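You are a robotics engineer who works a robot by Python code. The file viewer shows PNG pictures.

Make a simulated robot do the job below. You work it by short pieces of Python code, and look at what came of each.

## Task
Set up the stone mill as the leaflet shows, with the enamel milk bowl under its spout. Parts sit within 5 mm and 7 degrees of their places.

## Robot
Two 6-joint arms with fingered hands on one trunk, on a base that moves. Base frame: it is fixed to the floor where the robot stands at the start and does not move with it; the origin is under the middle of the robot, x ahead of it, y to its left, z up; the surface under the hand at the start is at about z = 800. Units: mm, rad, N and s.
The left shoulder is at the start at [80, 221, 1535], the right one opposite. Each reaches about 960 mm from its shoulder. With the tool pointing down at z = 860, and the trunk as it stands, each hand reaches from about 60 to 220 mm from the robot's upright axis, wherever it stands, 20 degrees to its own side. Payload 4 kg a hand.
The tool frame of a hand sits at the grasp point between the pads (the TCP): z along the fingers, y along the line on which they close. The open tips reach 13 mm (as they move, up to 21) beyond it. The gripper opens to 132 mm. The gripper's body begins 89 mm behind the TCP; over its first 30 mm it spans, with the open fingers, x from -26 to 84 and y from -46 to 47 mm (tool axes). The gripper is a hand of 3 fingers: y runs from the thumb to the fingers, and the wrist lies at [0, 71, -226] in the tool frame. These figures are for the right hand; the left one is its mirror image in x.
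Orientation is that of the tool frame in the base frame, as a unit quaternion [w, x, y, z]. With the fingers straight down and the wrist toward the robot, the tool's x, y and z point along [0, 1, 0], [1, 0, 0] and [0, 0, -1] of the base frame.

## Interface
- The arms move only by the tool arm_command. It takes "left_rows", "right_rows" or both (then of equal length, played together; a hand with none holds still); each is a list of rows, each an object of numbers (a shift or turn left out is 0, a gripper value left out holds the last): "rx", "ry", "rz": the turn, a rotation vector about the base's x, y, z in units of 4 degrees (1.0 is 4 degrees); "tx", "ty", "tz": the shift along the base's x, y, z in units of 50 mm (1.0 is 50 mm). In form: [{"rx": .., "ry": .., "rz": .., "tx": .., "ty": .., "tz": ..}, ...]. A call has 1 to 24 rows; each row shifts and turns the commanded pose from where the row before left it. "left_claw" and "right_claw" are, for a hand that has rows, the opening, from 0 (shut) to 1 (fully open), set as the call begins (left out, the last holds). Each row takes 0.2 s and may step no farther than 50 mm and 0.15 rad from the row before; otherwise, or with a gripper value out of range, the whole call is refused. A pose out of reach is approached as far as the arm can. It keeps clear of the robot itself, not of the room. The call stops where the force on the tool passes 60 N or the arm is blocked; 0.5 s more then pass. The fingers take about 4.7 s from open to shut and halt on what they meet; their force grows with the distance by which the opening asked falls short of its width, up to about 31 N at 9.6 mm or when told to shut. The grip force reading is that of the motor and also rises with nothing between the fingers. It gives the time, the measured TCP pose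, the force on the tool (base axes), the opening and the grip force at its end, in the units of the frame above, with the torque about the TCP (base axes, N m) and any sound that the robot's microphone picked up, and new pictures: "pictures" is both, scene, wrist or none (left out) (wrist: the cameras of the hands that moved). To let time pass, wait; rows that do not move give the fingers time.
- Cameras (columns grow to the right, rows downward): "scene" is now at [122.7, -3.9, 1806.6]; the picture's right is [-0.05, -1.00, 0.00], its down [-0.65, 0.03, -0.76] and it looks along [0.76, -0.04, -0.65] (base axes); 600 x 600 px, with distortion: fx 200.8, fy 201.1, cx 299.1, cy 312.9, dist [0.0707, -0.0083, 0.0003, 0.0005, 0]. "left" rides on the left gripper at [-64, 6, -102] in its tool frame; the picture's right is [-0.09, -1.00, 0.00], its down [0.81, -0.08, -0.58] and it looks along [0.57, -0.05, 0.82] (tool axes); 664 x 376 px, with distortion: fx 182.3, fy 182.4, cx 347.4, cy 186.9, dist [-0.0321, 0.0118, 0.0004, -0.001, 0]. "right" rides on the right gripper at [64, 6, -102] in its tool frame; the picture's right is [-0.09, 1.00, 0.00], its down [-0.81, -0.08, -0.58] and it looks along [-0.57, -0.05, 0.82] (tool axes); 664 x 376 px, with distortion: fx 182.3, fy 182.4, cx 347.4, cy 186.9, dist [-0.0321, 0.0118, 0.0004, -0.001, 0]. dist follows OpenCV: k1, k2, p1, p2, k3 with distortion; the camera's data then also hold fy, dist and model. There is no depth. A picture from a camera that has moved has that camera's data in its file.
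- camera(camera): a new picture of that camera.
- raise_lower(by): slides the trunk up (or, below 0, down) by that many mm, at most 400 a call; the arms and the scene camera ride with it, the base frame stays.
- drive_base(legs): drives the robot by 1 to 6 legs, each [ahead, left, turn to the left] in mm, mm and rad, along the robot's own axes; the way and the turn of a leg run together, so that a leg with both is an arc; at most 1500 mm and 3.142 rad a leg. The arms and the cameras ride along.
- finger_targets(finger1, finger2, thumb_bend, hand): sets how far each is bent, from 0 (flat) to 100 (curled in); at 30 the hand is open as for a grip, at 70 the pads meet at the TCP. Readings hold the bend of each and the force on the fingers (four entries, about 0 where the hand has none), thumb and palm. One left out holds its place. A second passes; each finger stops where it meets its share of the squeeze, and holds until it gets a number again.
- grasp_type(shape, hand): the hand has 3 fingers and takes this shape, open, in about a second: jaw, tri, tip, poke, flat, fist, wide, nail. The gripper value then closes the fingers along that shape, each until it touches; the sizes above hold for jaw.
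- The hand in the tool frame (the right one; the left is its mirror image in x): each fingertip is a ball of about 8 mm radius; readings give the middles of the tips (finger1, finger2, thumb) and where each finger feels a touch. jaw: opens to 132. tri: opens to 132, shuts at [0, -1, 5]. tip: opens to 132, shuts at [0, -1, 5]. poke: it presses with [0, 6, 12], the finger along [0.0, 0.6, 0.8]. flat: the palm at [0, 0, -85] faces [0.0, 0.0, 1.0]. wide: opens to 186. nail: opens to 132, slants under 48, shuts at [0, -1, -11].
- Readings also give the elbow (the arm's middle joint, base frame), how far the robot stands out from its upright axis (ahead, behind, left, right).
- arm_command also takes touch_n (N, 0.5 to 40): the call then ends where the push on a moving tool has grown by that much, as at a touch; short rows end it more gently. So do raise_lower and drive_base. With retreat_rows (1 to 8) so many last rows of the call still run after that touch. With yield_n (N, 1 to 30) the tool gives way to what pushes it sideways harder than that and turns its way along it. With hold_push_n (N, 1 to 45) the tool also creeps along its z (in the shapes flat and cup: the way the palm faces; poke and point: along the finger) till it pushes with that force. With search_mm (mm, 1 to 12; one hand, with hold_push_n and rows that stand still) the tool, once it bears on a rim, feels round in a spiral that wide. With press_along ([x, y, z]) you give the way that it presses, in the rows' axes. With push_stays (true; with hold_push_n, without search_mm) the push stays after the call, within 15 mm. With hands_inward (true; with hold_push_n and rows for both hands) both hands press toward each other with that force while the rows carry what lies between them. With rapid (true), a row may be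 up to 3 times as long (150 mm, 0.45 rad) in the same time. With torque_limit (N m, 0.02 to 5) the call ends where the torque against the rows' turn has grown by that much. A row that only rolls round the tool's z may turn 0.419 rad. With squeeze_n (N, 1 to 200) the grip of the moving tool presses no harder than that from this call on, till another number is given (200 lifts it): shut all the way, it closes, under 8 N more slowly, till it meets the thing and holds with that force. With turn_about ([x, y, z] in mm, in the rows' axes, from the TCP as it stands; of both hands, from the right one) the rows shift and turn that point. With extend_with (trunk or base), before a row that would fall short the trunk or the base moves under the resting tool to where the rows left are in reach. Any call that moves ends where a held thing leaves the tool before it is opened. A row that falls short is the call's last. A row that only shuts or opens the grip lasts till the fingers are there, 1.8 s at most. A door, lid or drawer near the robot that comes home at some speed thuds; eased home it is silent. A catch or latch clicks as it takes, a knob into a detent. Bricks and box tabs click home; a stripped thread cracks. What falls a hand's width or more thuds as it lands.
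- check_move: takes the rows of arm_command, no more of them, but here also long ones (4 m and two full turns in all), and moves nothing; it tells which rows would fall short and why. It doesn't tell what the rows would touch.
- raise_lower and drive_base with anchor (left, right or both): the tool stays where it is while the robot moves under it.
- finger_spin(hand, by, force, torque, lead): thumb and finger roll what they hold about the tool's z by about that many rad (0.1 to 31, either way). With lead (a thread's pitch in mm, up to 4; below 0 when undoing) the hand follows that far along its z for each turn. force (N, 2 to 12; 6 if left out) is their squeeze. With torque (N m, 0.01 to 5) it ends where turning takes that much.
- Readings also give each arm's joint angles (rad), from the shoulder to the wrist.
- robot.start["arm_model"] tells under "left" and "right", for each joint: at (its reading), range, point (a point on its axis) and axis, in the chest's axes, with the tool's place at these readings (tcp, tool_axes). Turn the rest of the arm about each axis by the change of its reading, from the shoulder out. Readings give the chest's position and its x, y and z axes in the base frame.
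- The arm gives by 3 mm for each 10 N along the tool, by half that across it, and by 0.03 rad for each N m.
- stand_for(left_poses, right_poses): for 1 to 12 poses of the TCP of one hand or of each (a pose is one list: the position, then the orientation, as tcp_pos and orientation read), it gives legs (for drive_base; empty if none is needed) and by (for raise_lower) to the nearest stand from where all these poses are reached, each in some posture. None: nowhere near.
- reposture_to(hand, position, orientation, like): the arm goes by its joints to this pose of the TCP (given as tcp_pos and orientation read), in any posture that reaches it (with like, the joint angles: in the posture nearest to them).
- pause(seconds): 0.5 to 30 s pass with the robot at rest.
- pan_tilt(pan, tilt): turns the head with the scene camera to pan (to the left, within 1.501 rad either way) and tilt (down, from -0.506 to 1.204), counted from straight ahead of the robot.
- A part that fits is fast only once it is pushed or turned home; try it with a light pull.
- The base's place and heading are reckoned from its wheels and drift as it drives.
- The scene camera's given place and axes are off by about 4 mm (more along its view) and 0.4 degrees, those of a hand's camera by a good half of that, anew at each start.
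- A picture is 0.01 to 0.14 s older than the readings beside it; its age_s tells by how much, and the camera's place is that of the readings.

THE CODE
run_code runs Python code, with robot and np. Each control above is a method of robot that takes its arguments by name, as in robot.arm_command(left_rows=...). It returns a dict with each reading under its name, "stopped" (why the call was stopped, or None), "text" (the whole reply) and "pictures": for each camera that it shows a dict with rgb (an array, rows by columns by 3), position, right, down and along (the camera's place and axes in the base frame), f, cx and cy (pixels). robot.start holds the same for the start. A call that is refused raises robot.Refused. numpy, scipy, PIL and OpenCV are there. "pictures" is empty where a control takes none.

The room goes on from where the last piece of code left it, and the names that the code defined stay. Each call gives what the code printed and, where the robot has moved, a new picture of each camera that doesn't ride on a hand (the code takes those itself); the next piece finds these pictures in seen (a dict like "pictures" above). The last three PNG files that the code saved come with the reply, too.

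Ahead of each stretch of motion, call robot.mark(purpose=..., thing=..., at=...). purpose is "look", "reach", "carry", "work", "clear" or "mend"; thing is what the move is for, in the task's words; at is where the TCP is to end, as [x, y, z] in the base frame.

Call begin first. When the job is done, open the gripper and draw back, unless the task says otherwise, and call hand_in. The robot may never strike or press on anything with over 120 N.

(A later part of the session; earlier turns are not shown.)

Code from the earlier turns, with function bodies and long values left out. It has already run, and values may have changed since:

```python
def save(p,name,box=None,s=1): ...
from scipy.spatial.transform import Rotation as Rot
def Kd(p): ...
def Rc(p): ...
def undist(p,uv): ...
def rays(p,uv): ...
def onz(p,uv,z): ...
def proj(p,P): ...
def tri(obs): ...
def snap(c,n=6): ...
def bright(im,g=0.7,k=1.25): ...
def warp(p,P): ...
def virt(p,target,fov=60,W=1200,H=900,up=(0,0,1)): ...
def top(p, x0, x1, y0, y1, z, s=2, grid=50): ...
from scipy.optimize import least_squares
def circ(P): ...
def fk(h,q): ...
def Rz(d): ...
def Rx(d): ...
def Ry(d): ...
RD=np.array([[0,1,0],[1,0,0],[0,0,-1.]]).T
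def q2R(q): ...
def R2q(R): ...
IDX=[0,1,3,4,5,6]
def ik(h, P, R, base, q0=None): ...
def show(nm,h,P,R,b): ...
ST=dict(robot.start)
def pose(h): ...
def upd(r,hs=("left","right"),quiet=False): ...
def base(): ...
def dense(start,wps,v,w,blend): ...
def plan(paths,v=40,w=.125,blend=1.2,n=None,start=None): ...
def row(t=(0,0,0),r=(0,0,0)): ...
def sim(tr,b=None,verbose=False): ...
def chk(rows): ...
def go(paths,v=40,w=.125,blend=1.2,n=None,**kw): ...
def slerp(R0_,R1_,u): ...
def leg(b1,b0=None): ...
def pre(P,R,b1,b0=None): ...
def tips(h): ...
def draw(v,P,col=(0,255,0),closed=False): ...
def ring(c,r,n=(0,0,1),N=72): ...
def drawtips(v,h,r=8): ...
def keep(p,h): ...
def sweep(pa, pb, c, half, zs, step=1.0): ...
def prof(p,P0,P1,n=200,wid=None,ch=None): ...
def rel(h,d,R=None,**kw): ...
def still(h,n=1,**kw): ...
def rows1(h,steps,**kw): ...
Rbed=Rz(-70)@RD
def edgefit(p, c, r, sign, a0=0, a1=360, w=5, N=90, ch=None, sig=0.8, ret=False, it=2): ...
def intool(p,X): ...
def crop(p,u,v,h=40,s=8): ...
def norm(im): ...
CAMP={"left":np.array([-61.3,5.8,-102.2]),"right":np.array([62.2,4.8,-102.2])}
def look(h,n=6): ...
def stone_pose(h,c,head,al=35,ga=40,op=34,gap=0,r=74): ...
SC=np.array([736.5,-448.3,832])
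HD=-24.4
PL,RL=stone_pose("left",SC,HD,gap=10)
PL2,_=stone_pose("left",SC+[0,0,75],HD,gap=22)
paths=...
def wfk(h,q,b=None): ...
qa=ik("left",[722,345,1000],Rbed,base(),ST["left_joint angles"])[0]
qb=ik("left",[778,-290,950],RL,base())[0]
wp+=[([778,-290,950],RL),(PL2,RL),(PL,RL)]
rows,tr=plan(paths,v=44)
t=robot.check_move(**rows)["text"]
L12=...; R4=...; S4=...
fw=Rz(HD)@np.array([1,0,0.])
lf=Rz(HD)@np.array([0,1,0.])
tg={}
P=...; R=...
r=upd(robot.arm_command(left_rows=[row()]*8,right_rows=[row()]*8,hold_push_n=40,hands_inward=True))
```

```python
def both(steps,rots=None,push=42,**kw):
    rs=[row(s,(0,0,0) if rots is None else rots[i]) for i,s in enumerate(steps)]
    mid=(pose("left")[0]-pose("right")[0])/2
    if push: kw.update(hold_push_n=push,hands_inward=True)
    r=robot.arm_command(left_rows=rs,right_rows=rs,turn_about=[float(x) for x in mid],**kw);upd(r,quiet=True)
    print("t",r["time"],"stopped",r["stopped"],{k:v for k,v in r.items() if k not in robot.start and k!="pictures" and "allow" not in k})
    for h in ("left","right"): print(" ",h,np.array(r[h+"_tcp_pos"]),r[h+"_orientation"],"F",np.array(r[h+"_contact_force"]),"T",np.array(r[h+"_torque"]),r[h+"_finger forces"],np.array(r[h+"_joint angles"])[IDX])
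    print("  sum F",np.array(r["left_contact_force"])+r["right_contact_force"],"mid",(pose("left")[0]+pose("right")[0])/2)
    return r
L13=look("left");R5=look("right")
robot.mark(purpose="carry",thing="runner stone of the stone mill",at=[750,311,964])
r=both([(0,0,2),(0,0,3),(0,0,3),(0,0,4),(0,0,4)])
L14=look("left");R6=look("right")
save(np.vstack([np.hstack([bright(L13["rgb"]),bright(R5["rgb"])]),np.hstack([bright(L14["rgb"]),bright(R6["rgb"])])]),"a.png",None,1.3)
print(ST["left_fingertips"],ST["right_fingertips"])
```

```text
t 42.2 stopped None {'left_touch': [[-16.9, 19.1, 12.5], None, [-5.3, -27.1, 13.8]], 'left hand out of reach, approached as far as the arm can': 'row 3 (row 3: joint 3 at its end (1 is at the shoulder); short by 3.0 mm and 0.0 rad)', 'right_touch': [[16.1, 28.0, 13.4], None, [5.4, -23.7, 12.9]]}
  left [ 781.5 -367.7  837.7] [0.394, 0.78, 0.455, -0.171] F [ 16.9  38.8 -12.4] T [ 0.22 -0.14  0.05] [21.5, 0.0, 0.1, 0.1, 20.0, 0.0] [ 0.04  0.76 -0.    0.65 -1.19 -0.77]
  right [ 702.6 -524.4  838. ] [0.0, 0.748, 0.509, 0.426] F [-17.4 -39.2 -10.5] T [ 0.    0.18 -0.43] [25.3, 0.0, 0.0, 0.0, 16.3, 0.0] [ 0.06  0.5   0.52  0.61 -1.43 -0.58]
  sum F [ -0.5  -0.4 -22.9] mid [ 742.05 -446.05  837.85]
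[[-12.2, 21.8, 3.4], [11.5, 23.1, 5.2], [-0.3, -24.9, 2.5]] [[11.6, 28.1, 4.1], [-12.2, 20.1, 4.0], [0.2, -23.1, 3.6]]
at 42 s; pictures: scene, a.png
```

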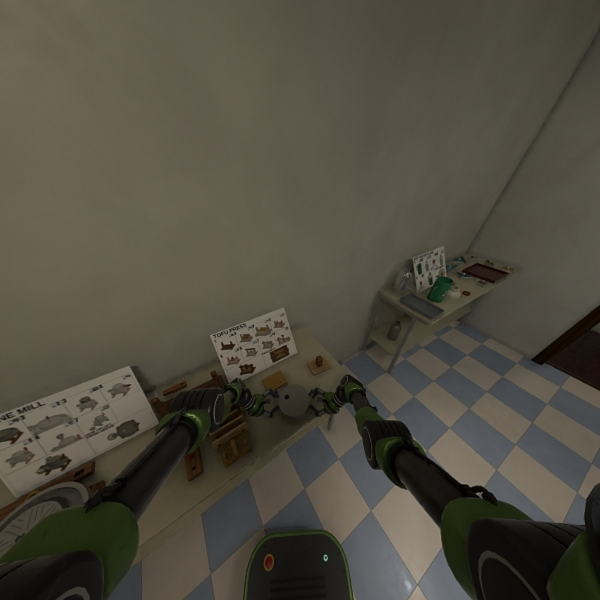

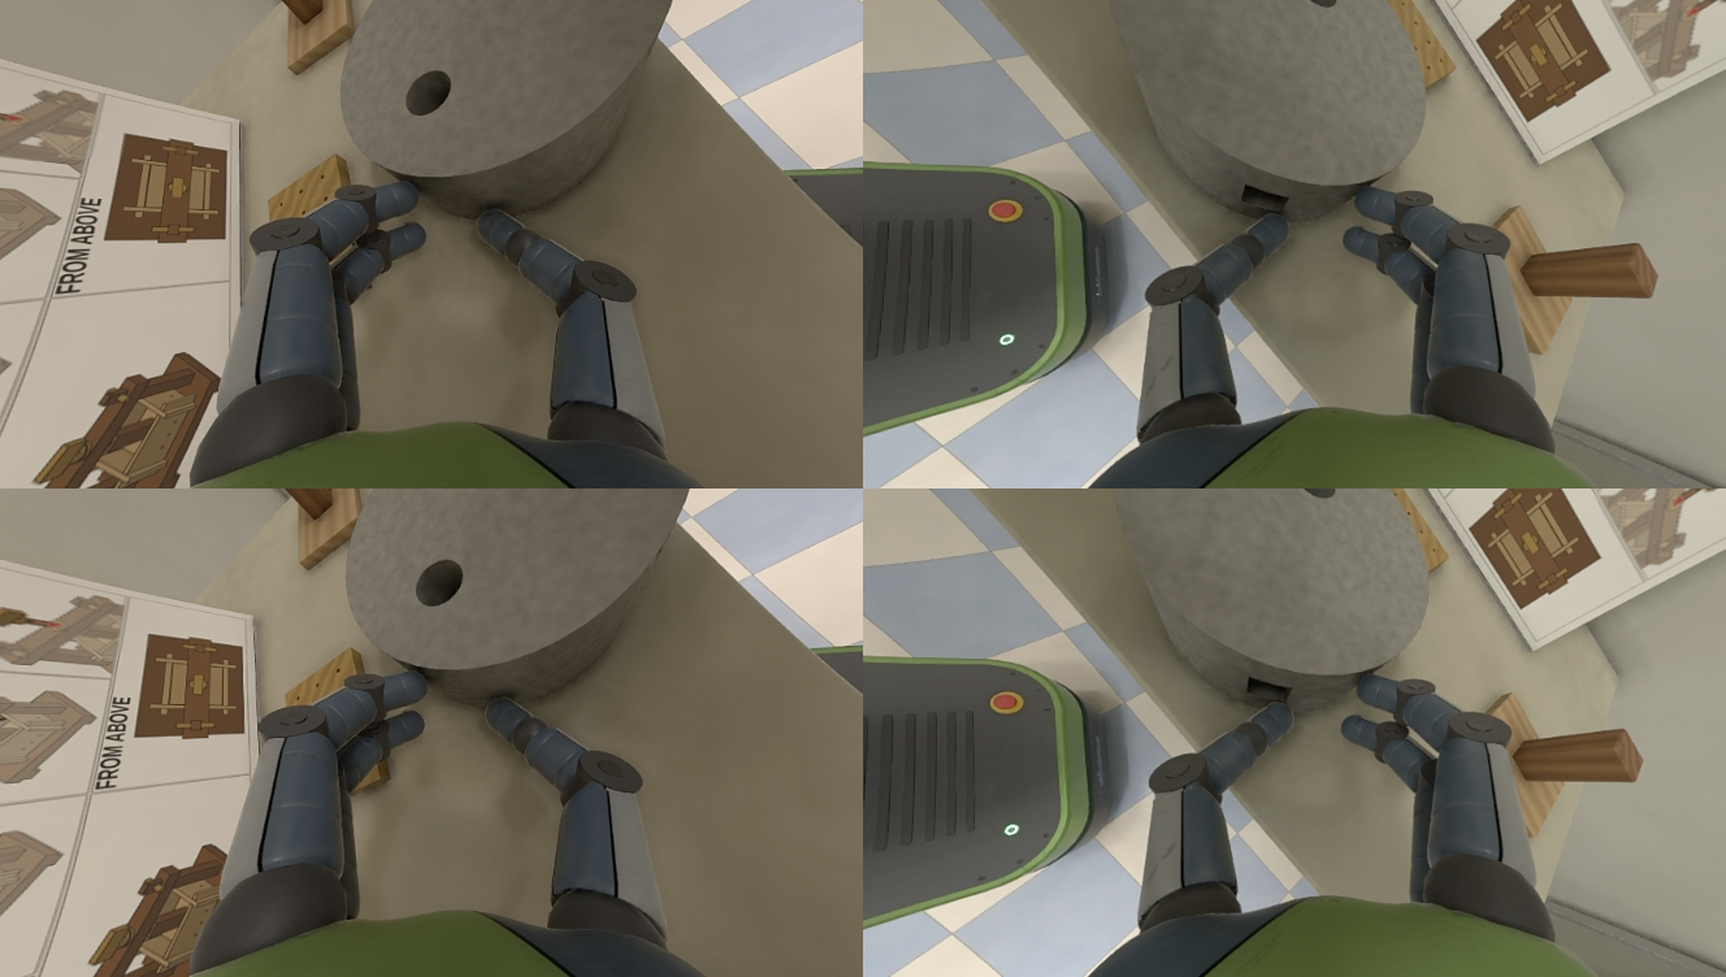

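```python
up=np.array([0,0,1.])
r=both([-3*fw+8*up,-3*fw+10*up,-2*fw+10*up,8*up])
L14=look("left");R6=look("right")
save(np.vstack([np.hstack([bright(L13["rgb"]),bright(R5["rgb"])]),np.hstack([bright(L14["rgb"]),bright(R6["rgb"])])]),"a.png",None,1.3)
print(ST["left_fingertips"],ST["right_fingertips"],ST["chest position"])
```

```text
t 43.1 stopped None {'left_touch': [[-16.1, 20.2, 12.0], None, [-5.5, -27.7, 14.6]], 'left hand out of reach, approached as far as the arm can': 'row 1 (row 1: joint 3 at its end (1 is at the shoulder); short by 7.0 mm and 0.0 rad)', 'right_touch': [[16.2, 27.0, 13.2], None, [5.2, -24.6, 12.7]]}
  left [ 782.3 -369.7  838.4] [0.396, 0.781, 0.453, -0.169] F [ 18.4  38.2 -13.9] T [ 0.33 -0.22 -0.03] [19.9, 0.0, 0.1, 0.0, 22.1, 0.0] [ 0.04  0.76 -0.    0.65 -1.18 -0.77]
  right [ 697.6 -524.5  847.2] [0.001, 0.749, 0.51, 0.423] F [-18.3 -38.7  -8.3] T [ 0.01  0.2  -0.36] [25.0, 0.0, 0.1, 0.0, 17.3, 0.1] [ 0.06  0.44  0.66  0.6  -1.49 -0.54]
  sum F [  0.1  -0.5 -22.2] mid [ 739.95 -447.1   842.8 ]
[[-12.1, 21.0, 1.9], [12.3, 22.1, 4.7], [-0.4, -25.1, 3.8]] [[11.5, 27.1, 4.2], [-12.2, 20.1, 4.0], [0.2, -23.1, 3.6]] [201.0, -196.5, 1535.6]
at 43 s; pictures: scene, a.png
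```

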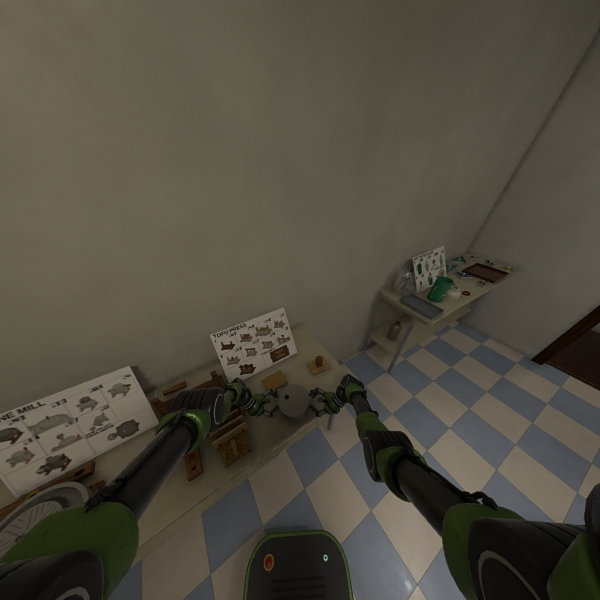

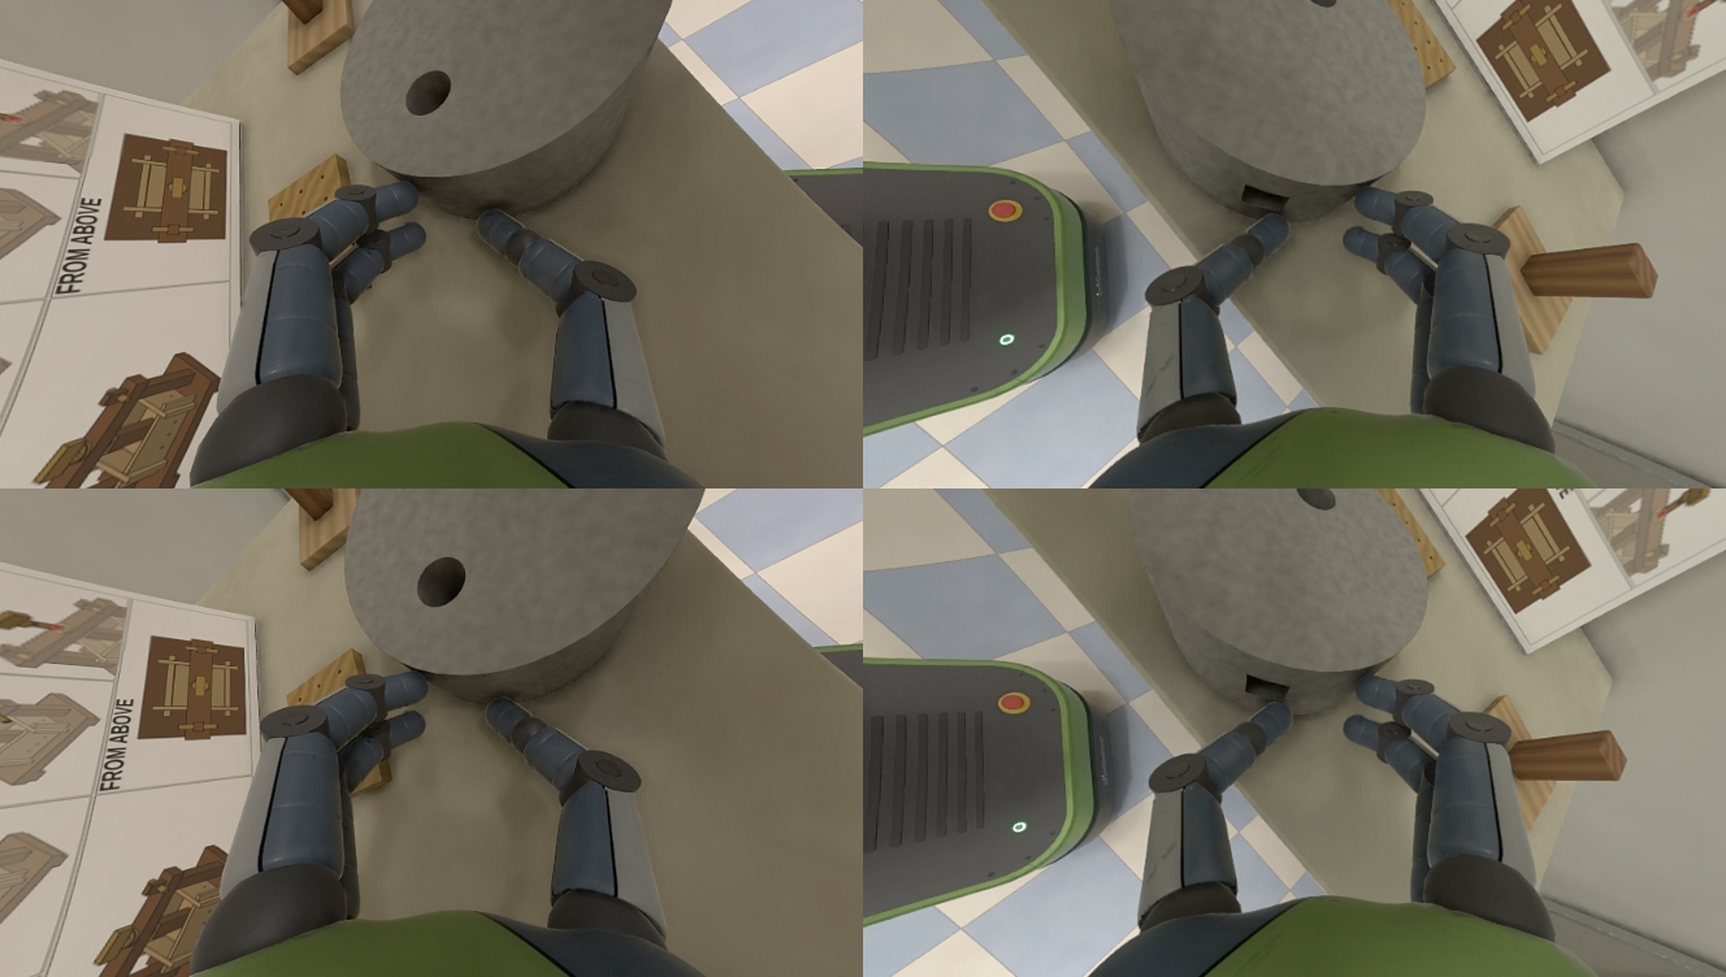

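```python
for st in ([10*up],[20*up],[45*up],[140*up],[-8*up+6*fw,20*up-12*fw],[-15*up+10*fw,10*up-8*fw,20*up-8*fw]):
    print(np.array(st).ravel(),robot.check_move(left_rows=[row(s) for s in st])["text"].split("\n")[0])
for e in (0,.1,.2,.3,.4,.5,.6,.7):
    p=fk("left",[0,.5,0,e,0,-1,0])[2];print(e,np.linalg.norm(p[5]-p[1]).round(1),end="; ")
```

```text
[ 0.  0. 10.] left hand would fall short: row 1 (row 1: joint 3 at its end (1 is at the shoulder); short by 11.0 mm and 0.0 rad; another posture of the arm reaches the last pose; with extend_with the robot looks for a place from which the rows are in reach)
[ 0.  0. 20.] left hand would fall short: row 1 (row 1: joint 3 at its end (1 is at the shoulder); short by 21.0 mm and 0.0 rad; another posture of the arm reaches the last pose; with extend_with the robot looks for a place from which the rows are in reach)
[ 0.  0. 45.] left hand would fall short: row 1 (row 1: joint 3 at its end (1 is at the shoulder); short by 46.0 mm and 0.0 rad; another posture of the arm reaches the last pose; with extend_with the robot looks for a place from which the rows are in reach)
[  0.   0. 140.] left hand would fall short: row 1 (row 1: joint 3 at its end (1 is at the shoulder); short by 141.0 mm and 0.0 rad; another posture of the arm reaches the last pose; with extend_with the robot looks for a place from which the rows are in reach)
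[  5.46  -2.48  -8.   -10.93   4.96  20.  ] left hand would fall short: row 1 (row 1: the arm is stretched; short by 5.0 mm and 0.0 rad; another posture of the arm reaches the last pose; with extend_with the robot looks for a place from which the rows are in reach)
[  9.11  -4.13 -15.    -7.29   3.3   10.    -7.29   3.3   20.  ] left hand would fall short: row 1 (row 1: the arm is stretched; short by 13.0 mm and 0.0 rad; another posture of the arm reaches the last pose; with extend_with the robot looks for a place from which the rows are in reach)
0 716.9; 0.1 719.8; 0.2 720.9; 0.3 720.2; 0.4 717.8; 0.5 713.5; 0.6 707.4; 0.7 699.6;
at 43 s; pictures: scene
```

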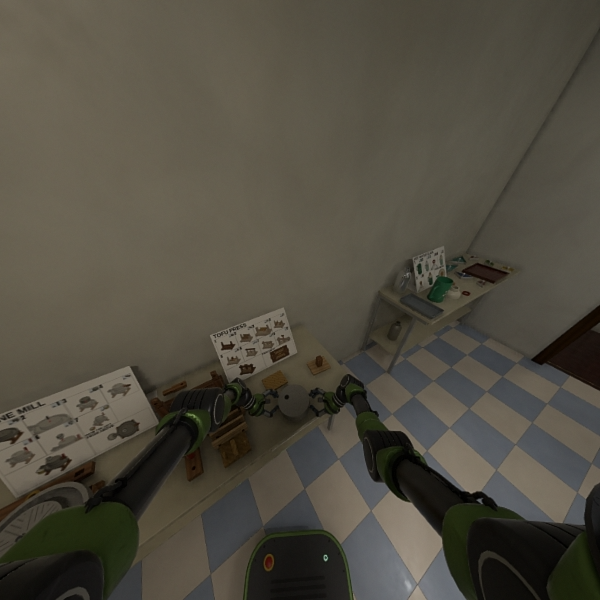

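```python
ad=.68*fw-.73*up
print(robot.check_move(left_rows=[row()],right_rows=[row()])["text"]);print(tips("left"),tips("right"))
for s in (2,3,4,5,6,7,8):
    for st in ([s*ad,-5*ad,-8*ad,15*up],[s*ad,0*ad,-10*ad,15*up]):
        print(s,len(st),robot.check_move(left_rows=[row(x) for x in st])["text"].split("\n")[0][:130])
for h in ("left","right"): print(wfk(h,ST[h+"_joint angles"])[0]-pose(h)[0])
```

```text
every row is in reach
left fingertips at the last pose, as now bent (base frame): [[777.0, -392.0, 855.0], [790.0, -381.0, 839.0], [744.0, -373.0, 826.0]]
right fingertips at the last pose, as now bent (base frame): [[727.0, -510.0, 869.0], [720.0, -525.0, 850.0], [687.0, -497.0, 840.0]]
[[ 793.69 -383.91  854.5 ]
 [ 807.88 -372.38  838.07]
 [ 761.34 -365.92  824.58]] [[ 722.35 -526.9   863.51]
 [ 713.99 -541.76  845.62]
 [ 682.28 -511.72  835.01]]
2 4 left hand would fall short: row 2, 3, 4 (row 2: joint 3 at its end (1 is at the shoulder); short by 4.0 mm and 0.0 rad; another po
2 4 left hand would fall short: row 3, 4 (row 3: joint 3 at its end (1 is at the shoulder); short by 10.0 mm and 0.0 rad; another post
3 4 left hand would fall short: row 2, 3, 4 (row 2: joint 3 at its end (1 is at the shoulder); short by 3.0 mm and 0.0 rad; another po
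3 4 left hand would fall short: row 3, 4 (row 3: joint 3 at its end (1 is at the shoulder); short by 9.0 mm and 0.0 rad; another postu
4 4 left hand would fall short: row 3, 4 (row 3: joint 3 at its end (1 is at the shoulder); short by 10.0 mm and 0.0 rad; another post
4 4 left hand would fall short: row 3, 4 (row 3: joint 3 at its end (1 is at the shoulder); short by 8.0 mm and 0.0 rad; another postu
5 4 every row is in reach
5 4 every row is in reach
6 4 every row is in reach
6 4 every row is in reach
7 4 every row is in reach
7 4 every row is in reach
8 4 left hand would fall short: row 1 (row 1: the arm is stretched; short by 3.0 mm and 0.0 rad; another posture of the arm reaches th
8 4 left hand would fall short: row 1 (row 1: the arm is stretched; short by 3.0 mm and 0.0 rad; another posture of the arm reaches th
[-0.8  -0.04  0.98]
[-1.45  0.87  0.31]
at 43 s; pictures: scene
```

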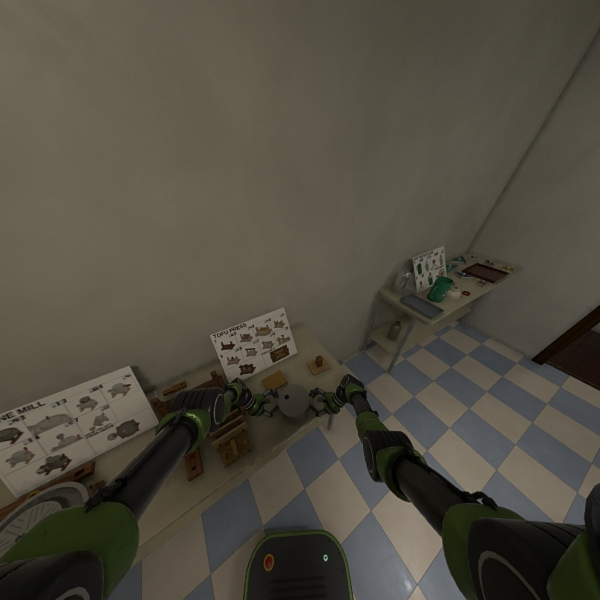

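```python
def both2(ls,rs,push=42,lrot=None,rrot=None,**kw):
    mid=(pose("left")[0]-pose("right")[0])/2
    if push: kw.update(hold_push_n=push,hands_inward=True)
    r=robot.arm_command(left_rows=[row(s,lrot[i] if lrot else (0,0,0)) for i,s in enumerate(ls)],right_rows=[row(s,rrot[i] if rrot else (0,0,0)) for i,s in enumerate(rs)],**kw);upd(r,quiet=True)
    print("t",r["time"],"stopped",r["stopped"],{k:v for k,v in r.items() if k not in robot.start and k!="pictures" and "allow" not in k})
    for h in ("left","right"): print(" ",h,np.array(r[h+"_tcp_pos"]),r[h+"_orientation"],"F",np.array(r[h+"_contact_force"]),"T",np.array(r[h+"_torque"]),r[h+"_finger forces"],np.array(r[h+"_joint angles"])[IDX])
    print("  sum F",np.array(r["left_contact_force"])+r["right_contact_force"],"mid",(pose("left")[0]+pose("right")[0])/2)
    return r
robot.mark(purpose="mend",thing="runner stone of the stone mill",at=[772,-364,853])
r=both2([6.5*ad,-6.5*ad,6.7*up-2*fw,6*up,6*up],[-4*up,-2*up,0*up,6*up,6*up])
L14=look("left");R6=look("right")
save(np.vstack([np.hstack([bright(L13["rgb"]),bright(R5["rgb"])]),np.hstack([bright(L14["rgb"]),bright(R6["rgb"])])]),"a.png",None,1.3)
print(ST["left_fingertips"],ST["right_fingertips"],ST["chest position"])
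```

```text
t 43.9 stopped None {'left_touch': [[-15.7, 24.9, 12.7], None, [-5.0, -22.8, 12.9]], 'left hand out of reach, approached as far as the arm can': 'row 1 (row 1: the arm is stretched; short by 3.0 mm and 0.0 rad)', 'right_touch': [[15.8, 29.1, 14.2], None, [5.6, -25.1, 13.6]]}
  left [ 776.4 -365.9  833.8] [0.391, 0.775, 0.463, -0.179] F [17.  35.7 -2.7] T [0.01 0.1  0.35] [22.4, 0.1, 0.1, 0.1, 15.3, 0.0] [ 0.04  0.69  0.14  0.65 -1.26 -0.71]
  right [ 696.9 -522.8  844.1] [-0.001, 0.75, 0.507, 0.425] F [-17.4 -37.7  -8.3] T [ 0.11  0.24 -0.5 ] [27.3, 0.1, 0.0, 0.0, 15.6, 0.0] [ 0.06  0.46  0.61  0.61 -1.47 -0.55]
  sum F [ -0.4  -2.  -11. ] mid [ 736.65 -444.35  838.95]
[[-12.6, 25.5, 2.7], [11.5, 23.2, 4.6], [-0.2, -21.6, 2.1]] [[12.6, 29.1, 4.7], [-12.0, 18.4, 3.3], [0.2, -23.1, 3.6]] [199.1, -197.2, 1535.9]
at 44 s; pictures: scene, a.png
```

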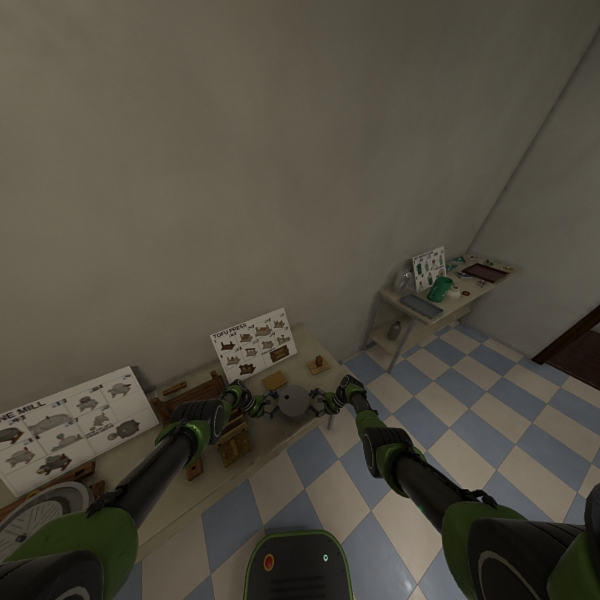

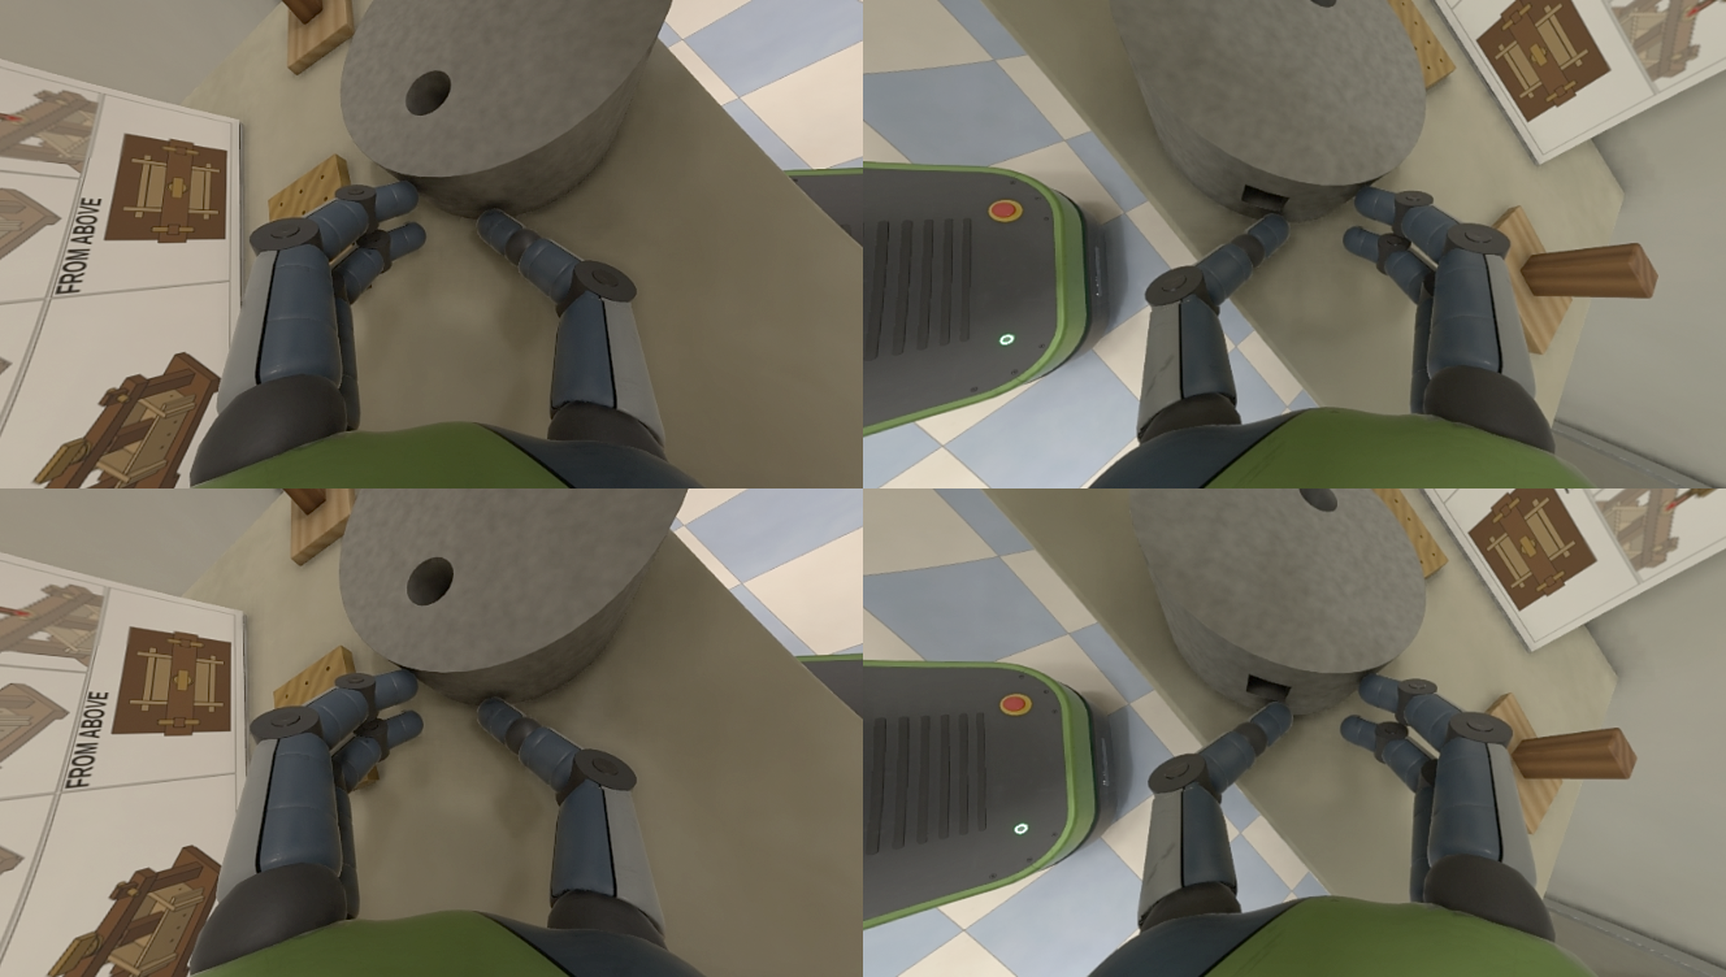

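```python
print(robot.check_move(left_rows=[row()],right_rows=[row()])["text"]);print(tips("left"),tips("right"))
for st in ([-6.5*ad,8*up,15*up],[-4*ad,8*up,15*up],[8*up,8*up,15*up],[-10*ad,8*up,15*up],[1*ad,-8*ad,8*up,15*up],[2*ad,-8*ad,8*up,15*up]):
    print(robot.check_move(left_rows=[row(x) for x in st])["text"].split("\n")[0][:150])
```

```text
every row is in reach
left fingertips at the last pose, as now bent (base frame): [[784.0, -395.0, 854.0], [794.0, -382.0, 836.0], [750.0, -374.0, 826.0]]
right fingertips at the last pose, as now bent (base frame): [[729.0, -511.0, 865.0], [718.0, -525.0, 846.0], [687.0, -497.0, 836.0]]
[[ 792.11 -382.03  851.39]
 [ 802.52 -368.96  833.76]
 [ 757.95 -361.9   823.09]] [[ 723.61 -525.34  861.64]
 [ 711.51 -539.43  842.23]
 [ 681.63 -509.87  832.01]]
every row is in reach
every row is in reach
every row is in reach
every row is in reach
every row is in reach
every row is in reach
at 44 s; pictures: scene
```

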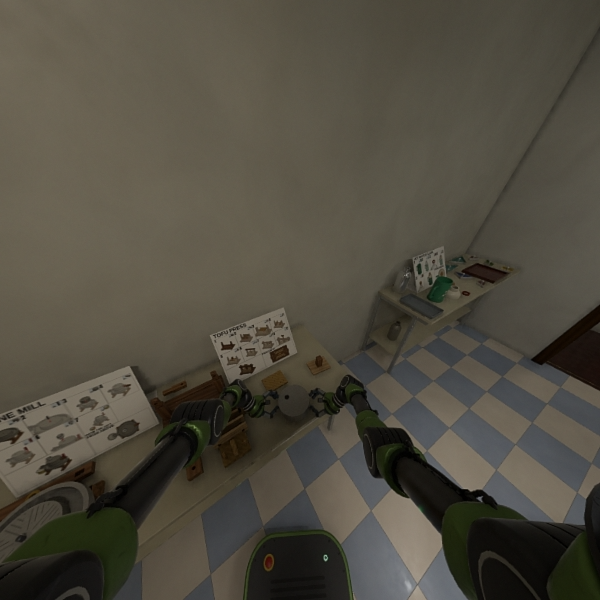

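```python
robot.mark(purpose="carry",thing="runner stone of the stone mill",at=[750,311,964])
r=both2([7*up-4*fw,7.4*up-1*fw,8*up,10*up,10*up],[0*up,3*up,8*up,10*up,10*up])
L14=look("left");R6=look("right")
save(np.vstack([np.hstack([bright(L13["rgb"]),bright(R5["rgb"])]),np.hstack([bright(L14["rgb"]),bright(R6["rgb"])])]),"a.png",None,1.3)
print(ST["left_fingertips"],ST["right_fingertips"],ST["chest position"])
```

```text
t 45.4 stopped stopped in row 5 (right hand): the held thing left the tool; the commanded pose is now the measured one {'left_touch': [None, None, [-4.8, -17.4, 12.3]], 'right_touch': [None, None, [5.4, -30.0, 10.3]], 'stopped in row 5 (right hand)': 'the held thing left the tool; the commanded pose is now the measured one'}
  left [ 777.6 -368.5  858.7] [0.39, 0.786, 0.444, -0.182] F [-0.1  1.6 -1.9] T [ 0.01 -0.01  0.  ] [0.0, 0.0, 0.0, 0.0, 1.7, 0.0] [ 0.04  0.77  0.01  0.63 -1.23 -0.77]
  right [ 697.  -519.9  860.7] [0.008, 0.752, 0.503, 0.427] F [-2.4 -1.7 -2.4] T [-0.09  0.04  0.07] [0.1, 0.0, 0.0, 0.1, 3.0, 0.1] [ 0.05  0.42  0.69  0.61 -1.48 -0.52]
  sum F [-2.5 -0.1 -4.3] mid [ 737.3 -444.2  859.7]
[[-12.2, 17.9, 3.6], [12.6, 16.7, 3.8], [0.3, -15.7, 0.6]] [[12.5, 22.0, 5.8], [-11.7, 24.8, 4.9], [0.5, -32.4, 4.7]] [197.1, -193.7, 1547.7]
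at 46 s; pictures: scene, a.png
```

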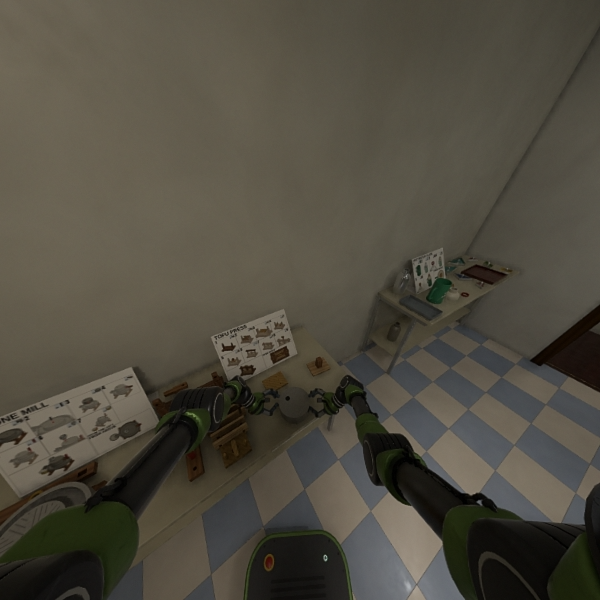

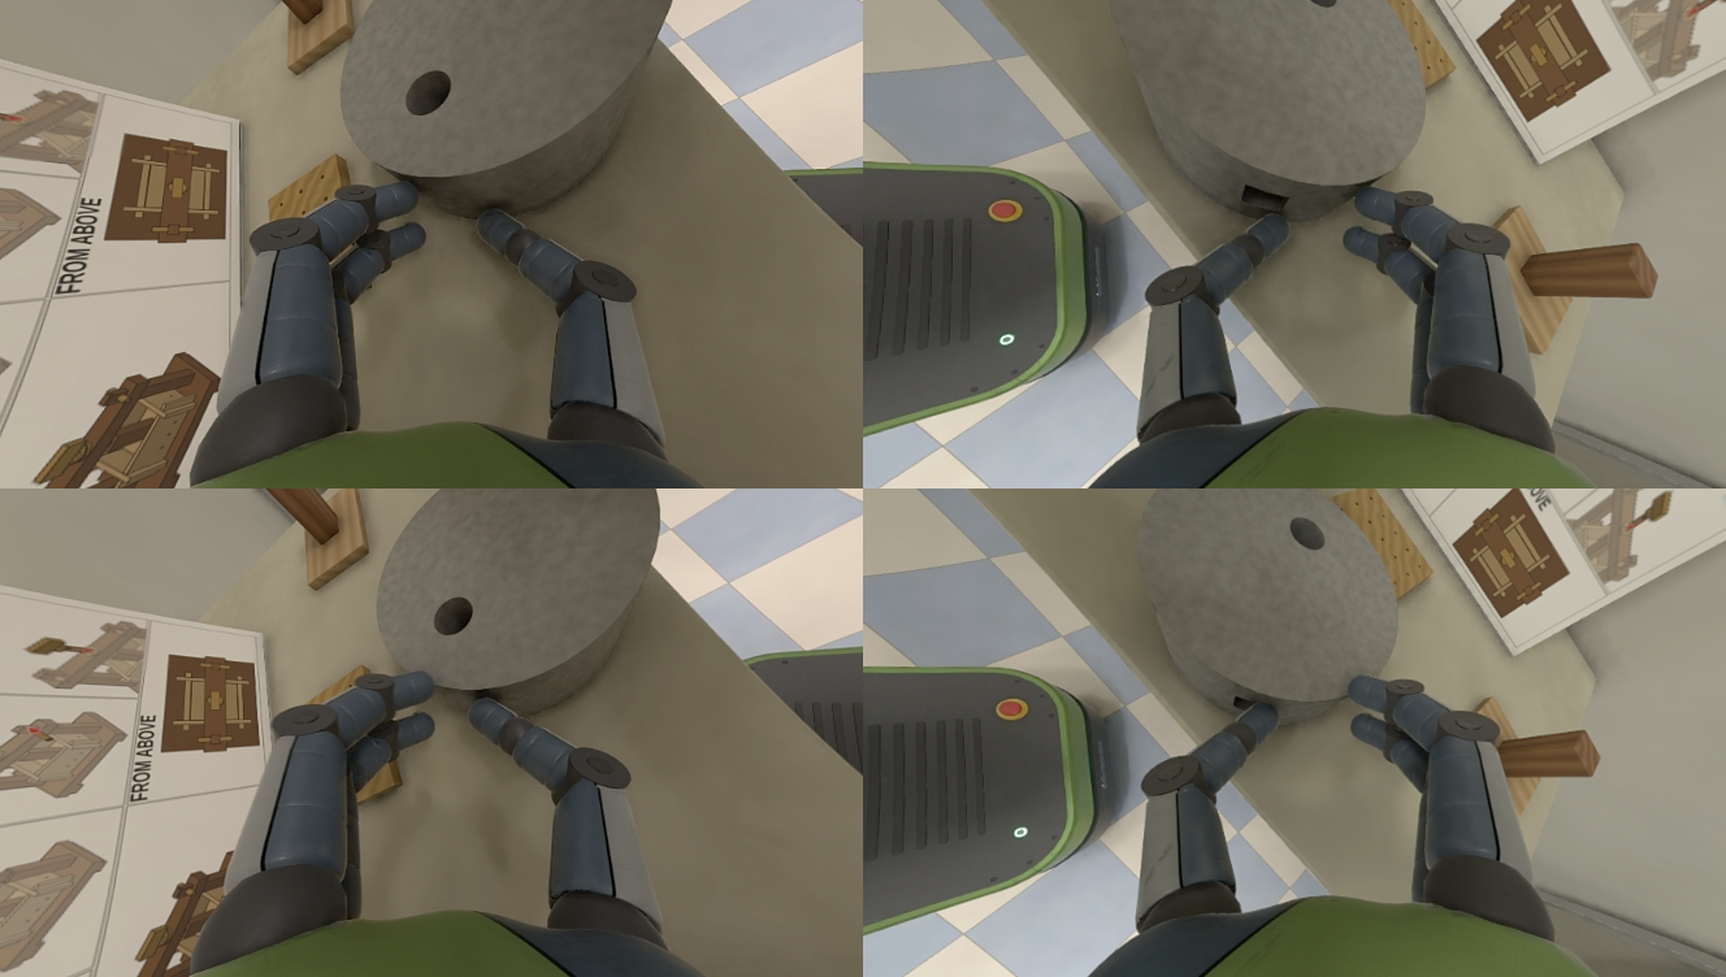

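```python
print(r["text"])
def stonefit(p,h,c0,z):
    a=(-25,135) if h=="left" else (205,345)
    return edgefit(p,[c0[0],c0[1],z],75,0,*a,w=7,it=3)
for z in (858,860):
    print(z,stonefit(L14,"left",[735,-444],z),edgefit(L14,onz(L14,[453/1.3,616/1.3-376],z),11.4,1,w=4)[0],stonefit(R6,"right",[735,-444],z),edgefit(R6,onz(R6,[1307/1.3-664,533/1.3-376],z),11.4,1,w=4)[0])
save(np.hstack([top(p,630,850,-560,-340,859.5,3.6,20) for p in (L14,R6)]),"c.png")
```

```text
time: 45.4
left_tcp_pos: [777.6, -368.5, 858.7]
left_orientation: [0.39, 0.786, 0.444, -0.182]
left_contact_force: [-0.1, 1.6, -1.9]
left_torque: [0.01, -0.01, 0.0]
left_grip_width: 27.0
left_gripper_force: 9.9
left_shape: jaw
left_bend: [64.0, 65.0, 63.0]
left_finger forces: [0.0, 0.0, 0.0, 0.0, 1.7, 0.0]
left_fingertips: [[-12.2, 17.9, 3.6], [12.6, 16.7, 3.8], [0.3, -15.7, 0.6]]
left_touch: [-, -, [-4.8, -17.4, 12.3]]
left_joint angles: [0.038, 0.77, 0.0, 0.009, 0.634, -1.229, -0.768]
left_elbow: [626.7, -133.5, 1304.4]
right_tcp_pos: [697.0, -519.9, 860.7]
right_orientation: [0.008, 0.752, 0.503, 0.427]
right_contact_force: [-2.4, -1.7, -2.4]
right_torque: [-0.09, 0.04, 0.07]
right_grip_width: 35.6
right_gripper_force: 0.0
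right_shape: jaw
right_bend: [61.0, 60.0, 58.0]
right_finger forces: [0.1, 0.0, 0.0, 0.1, 3.0, 0.1]
right_fingertips: [[12.5, 22.0, 5.8], [-11.7, 24.8, 4.9], [0.5, -32.4, 4.7]]
right_touch: [-, -, [5.4, -30.0, 10.3]]
right_joint angles: [0.054, 0.424, 0.0, 0.691, 0.614, -1.478, -0.517]
right_elbow: [338.7, -516.0, 1221.8]
left joints allow a turn about the tool's z of: [0.0, 0.0]
right joints allow a turn about the tool's z of: [0.349, -2.269]
trunk travel left (down, up): [-800.0, 40.0]
robot x, y, heading: [192.1, -193.3, -0.427]
stands out: [649.0, 290.0, 301.0, 305.0]
chest position: [197.1, -193.7, 1547.7]
chest axes: [[0.9107, -0.413, -0.0027], [0.4131, 0.9107, 0.0003], [0.0024, -0.0014, 1.0]]
head pan, tilt: [-0.047, 0.703]
stopped in row 5 (right hand): the held thing left the tool; the commanded pose is now the measured one
858 (array([ 734.38, -447.51,   76.24]), 0.15, 74) [ 762.58 -423.84   11.69] (array([ 737.03, -444.41,   76.69]), 0.15, 64) [ 764.72 -422.25   11.58]
860 (array([ 734.52, -445.23,   74.84]), 0.16, 75) [ 762.23 -421.98   11.47] (array([ 735.29, -445.64,   75.38]), 0.16, 65) [ 762.49 -423.95   11.37]
at 46 s; pictures: c.png
```

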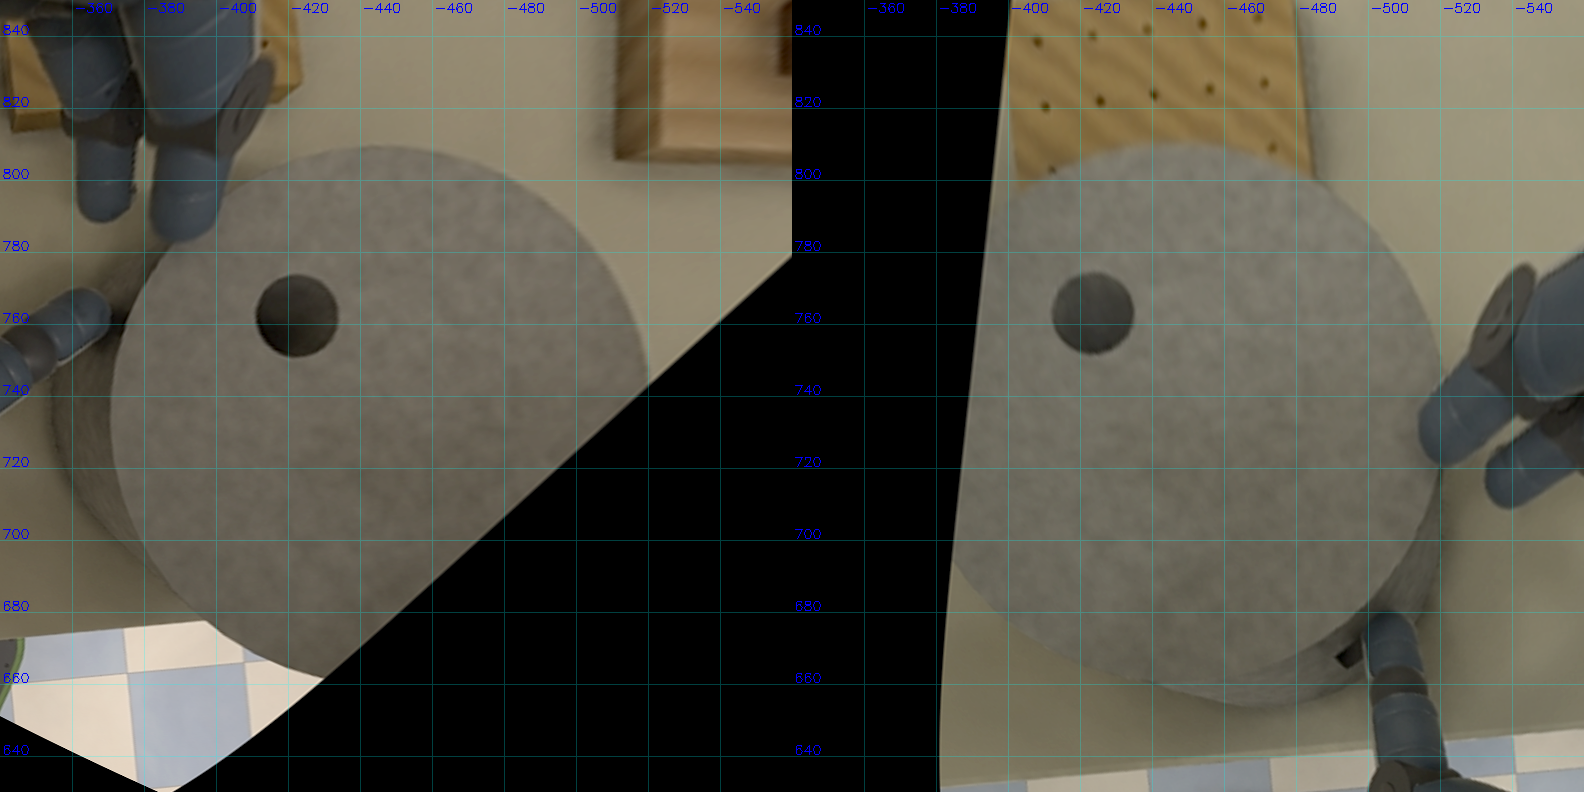

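```python
def flat_pose(h,c,head,al=22,ga=24,gap=0,r=75,f1=(12,40,14),th=(0,-37,12),rf=8,rt=8.5):
    s=1 if h=="right" else -1
    f1=np.array(f1,float)*[s,1,1];th=np.array(th,float)*[s,1,1]
    def mk(x):
        R=Ry(-al)@Rx(s*ga)@RD@Rz(s*x[0]);P=np.array([x[1],-s*x[2],x[3]]);return P,R,P+R@f1,P+R@th
    def res(x):
        P,R,a,b=mk(x);return [np.hypot(*a[:2])-r-rf,np.hypot(*b[:2])-r-rt,a[0]/(r+rf)*80+b[0]/(r+rt)*80,a[2]+b[2]]
    P,R,a,b=mk(least_squares(res,[9,0,85,10]).x)
    return np.array(c)+Rz(head)@(P+[0,-s*gap,0]),Rz(head)@R
SC=np.array([734.7,-445.6,831.])
for h in ("left","right"):
    P,R=flat_pose(h,SC,HD);print(P,P+R@[12*(1 if h=="right" else -1),40,14],P+R@[0,-37,12])
    show("pick",h,P,R,[192,-193.3,HD,1503])
    show("mid",h,P+[0,0,85]+30*fw,R,[192,-193.3,HD,1503])
    show("lift",h,P+[0,0,168]+30*fw,R,[192,-193.3,HD,1583])
    show("place",h,P+[0,0,130]+30*fw,R,[192,-193.3,HD,1583])
PLf,RLf=flat_pose("left",SC+[0,0,45],HD,gap=16);PRf,RRf=flat_pose("right",SC+[0,0,45],HD,gap=16)
qL=ik("left",PLf,RLf,base())[0];print(PLf,PRf,qL)
```

```text
[ 764.52 -365.46  838.96] [ 798.66 -392.7   844.67] [ 732.36 -362.13  817.33]
pick      left   err   0.0 marg 0.32 [-0.08  0.38  0.96  0.45 -1.68 -0.03] elbow [ 512. -111. 1170.] wrist [ 797. -268. 1057.]
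mid       left   err   0.0 marg 0.11 [-0.07  0.42  1.16  0.47 -1.9   0.07] elbow [ 524. -116. 1177.] wrist [ 824. -280. 1142.]
lift      left   err   0.0 marg 0.10 [-0.07  0.42  1.17  0.47 -1.9   0.08] elbow [ 523. -116. 1257.] wrist [ 824. -280. 1225.]
place     left   err   0.0 marg 0.21 [-0.07  0.44  1.03  0.46 -1.79  0.02] elbow [ 529. -119. 1260.] wrist [ 824. -280. 1187.]
[ 694.04 -520.83  838.96] [ 737.02 -528.57  844.67] [ 670.36 -498.82  817.33]
pick      right  err   0.0 marg 0.31 [-0.06  0.38  0.97  0.44 -1.7  -0.05] elbow [ 339. -492. 1169.] wrist [ 642. -609. 1057.]
mid       right  err   0.0 marg 0.10 [-0.05  0.42  1.16  0.46 -1.91  0.05] elbow [ 350. -497. 1176.] wrist [ 669. -622. 1142.]
lift      right  err   0.0 marg 0.09 [-0.05  0.41  1.17  0.47 -1.91  0.06] elbow [ 350. -497. 1256.] wrist [ 669. -622. 1225.]
place     right  err   0.0 marg 0.20 [-0.05  0.43  1.03  0.45 -1.8   0.  ] elbow [ 356. -499. 1260.] wrist [ 669. -622. 1187.]
[ 771.13 -350.89  883.96] [ 687.43 -535.4   883.96] [-0.05  0.37  0.    0.97  0.44 -1.7  -0.06]
at 46 s; pictures: none, as the robot has not moved
```

```python
robot.mark(purpose="mend",thing="runner stone of the stone mill",at=[float(x) for x in PLf])
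upd(robot.reposture_to(hand="left",position=[float(x) for x in PLf],orientation=R2q(RLf),like=[float(x) for x in qL]),("left",))
P,R=pose("right")
go({"right":[(P-8*lf+[0,0,4],R),(PRf,RRf)]},v=20,w=.11)
upd(robot.grasp_type(shape="flat",hand="left"),quiet=True)
upd(robot.grasp_type(shape="flat",hand="right"))
print(ST["left_fingertips"],ST["right_fingertips"],ST["left_bend"],ST["chest position"],ST["trunk travel left (down, up)"])
L15=look("left");R7=look("right")
for p,h in ((L15,"left"),(R7,"right")):
    v=virt(p,p["tcp"][0],90,1000,800,up=tuple(fw));drawtips(v,h);p["v"]=v
save(np.hstack([L15["v"]["rgb"],R7["v"]["rgb"]]),"a.png",None,.85)
```

```text
t 48.5 stopped: None {'right_touch': [None, None, [3.1, -27.4, 10.9]]}
  left [ 770.4 -351.1  883.8] [0.26, 0.786, 0.552, -0.093] F [-1.  -0.5  0.5] T [ 0.   -0.01 -0.03] w 33.5 gf 0.1 ff [0.0, 0.1, 0.1, 0.0, 0.0, 0.0] q [-0.05  0.38  0.96  0.44 -1.7  -0.06]
t 50.2 stopped: None {"right joints allow a turn about the tool's z of": [2.967, -2.793]}
  right [ 689.3 -533.6  883.3] [0.027, 0.828, 0.487, 0.277] F [0.4 0.2 0.8] T [ 0.    0.02 -0.04] w 34.7 gf 0.1 ff [0.0, 0.0, 0.0, 0.0, 0.1, 0.1] q [-0.02  0.38  0.97  0.43 -1.7  -0.08]
t 52.0 stopped: None {}
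  left [ 771.2 -350.3  884.5] [0.26, 0.786, 0.552, -0.093] F [ 0.3 -0.4  0.1] T [ 0.02 -0.03 -0.01] w 0.0 gf 0.0 ff [0.0, 0.1, 0.0, 0.0, 0.0, 0.0] q [-0.05  0.38  0.96  0.44 -1.7  -0.06]
  right [ 689.4 -533.6  883.2] [0.027, 0.828, 0.487, 0.277] F [0.9 0.1 0.7] T [ 0.    0.   -0.03] w 0.0 gf 0.1 ff [0.1, 0.0, 0.0, 0.0, 0.0, 0.0] q [-0.02  0.38  0.97  0.43 -1.7  -0.08]
[[-11.6, 24.2, 16.1], [12.6, 23.9, 16.3], [0.0, 21.1, 0.9]] [[11.6, 22.9, 16.0], [-12.1, 22.8, 15.3], [-0.9, 22.2, 2.1]] [56.0, 56.0, 30.0] [197.5, -193.4, 1548.0] [-800.0, 40.0]
at 52 s; pictures: scene, a.png
```

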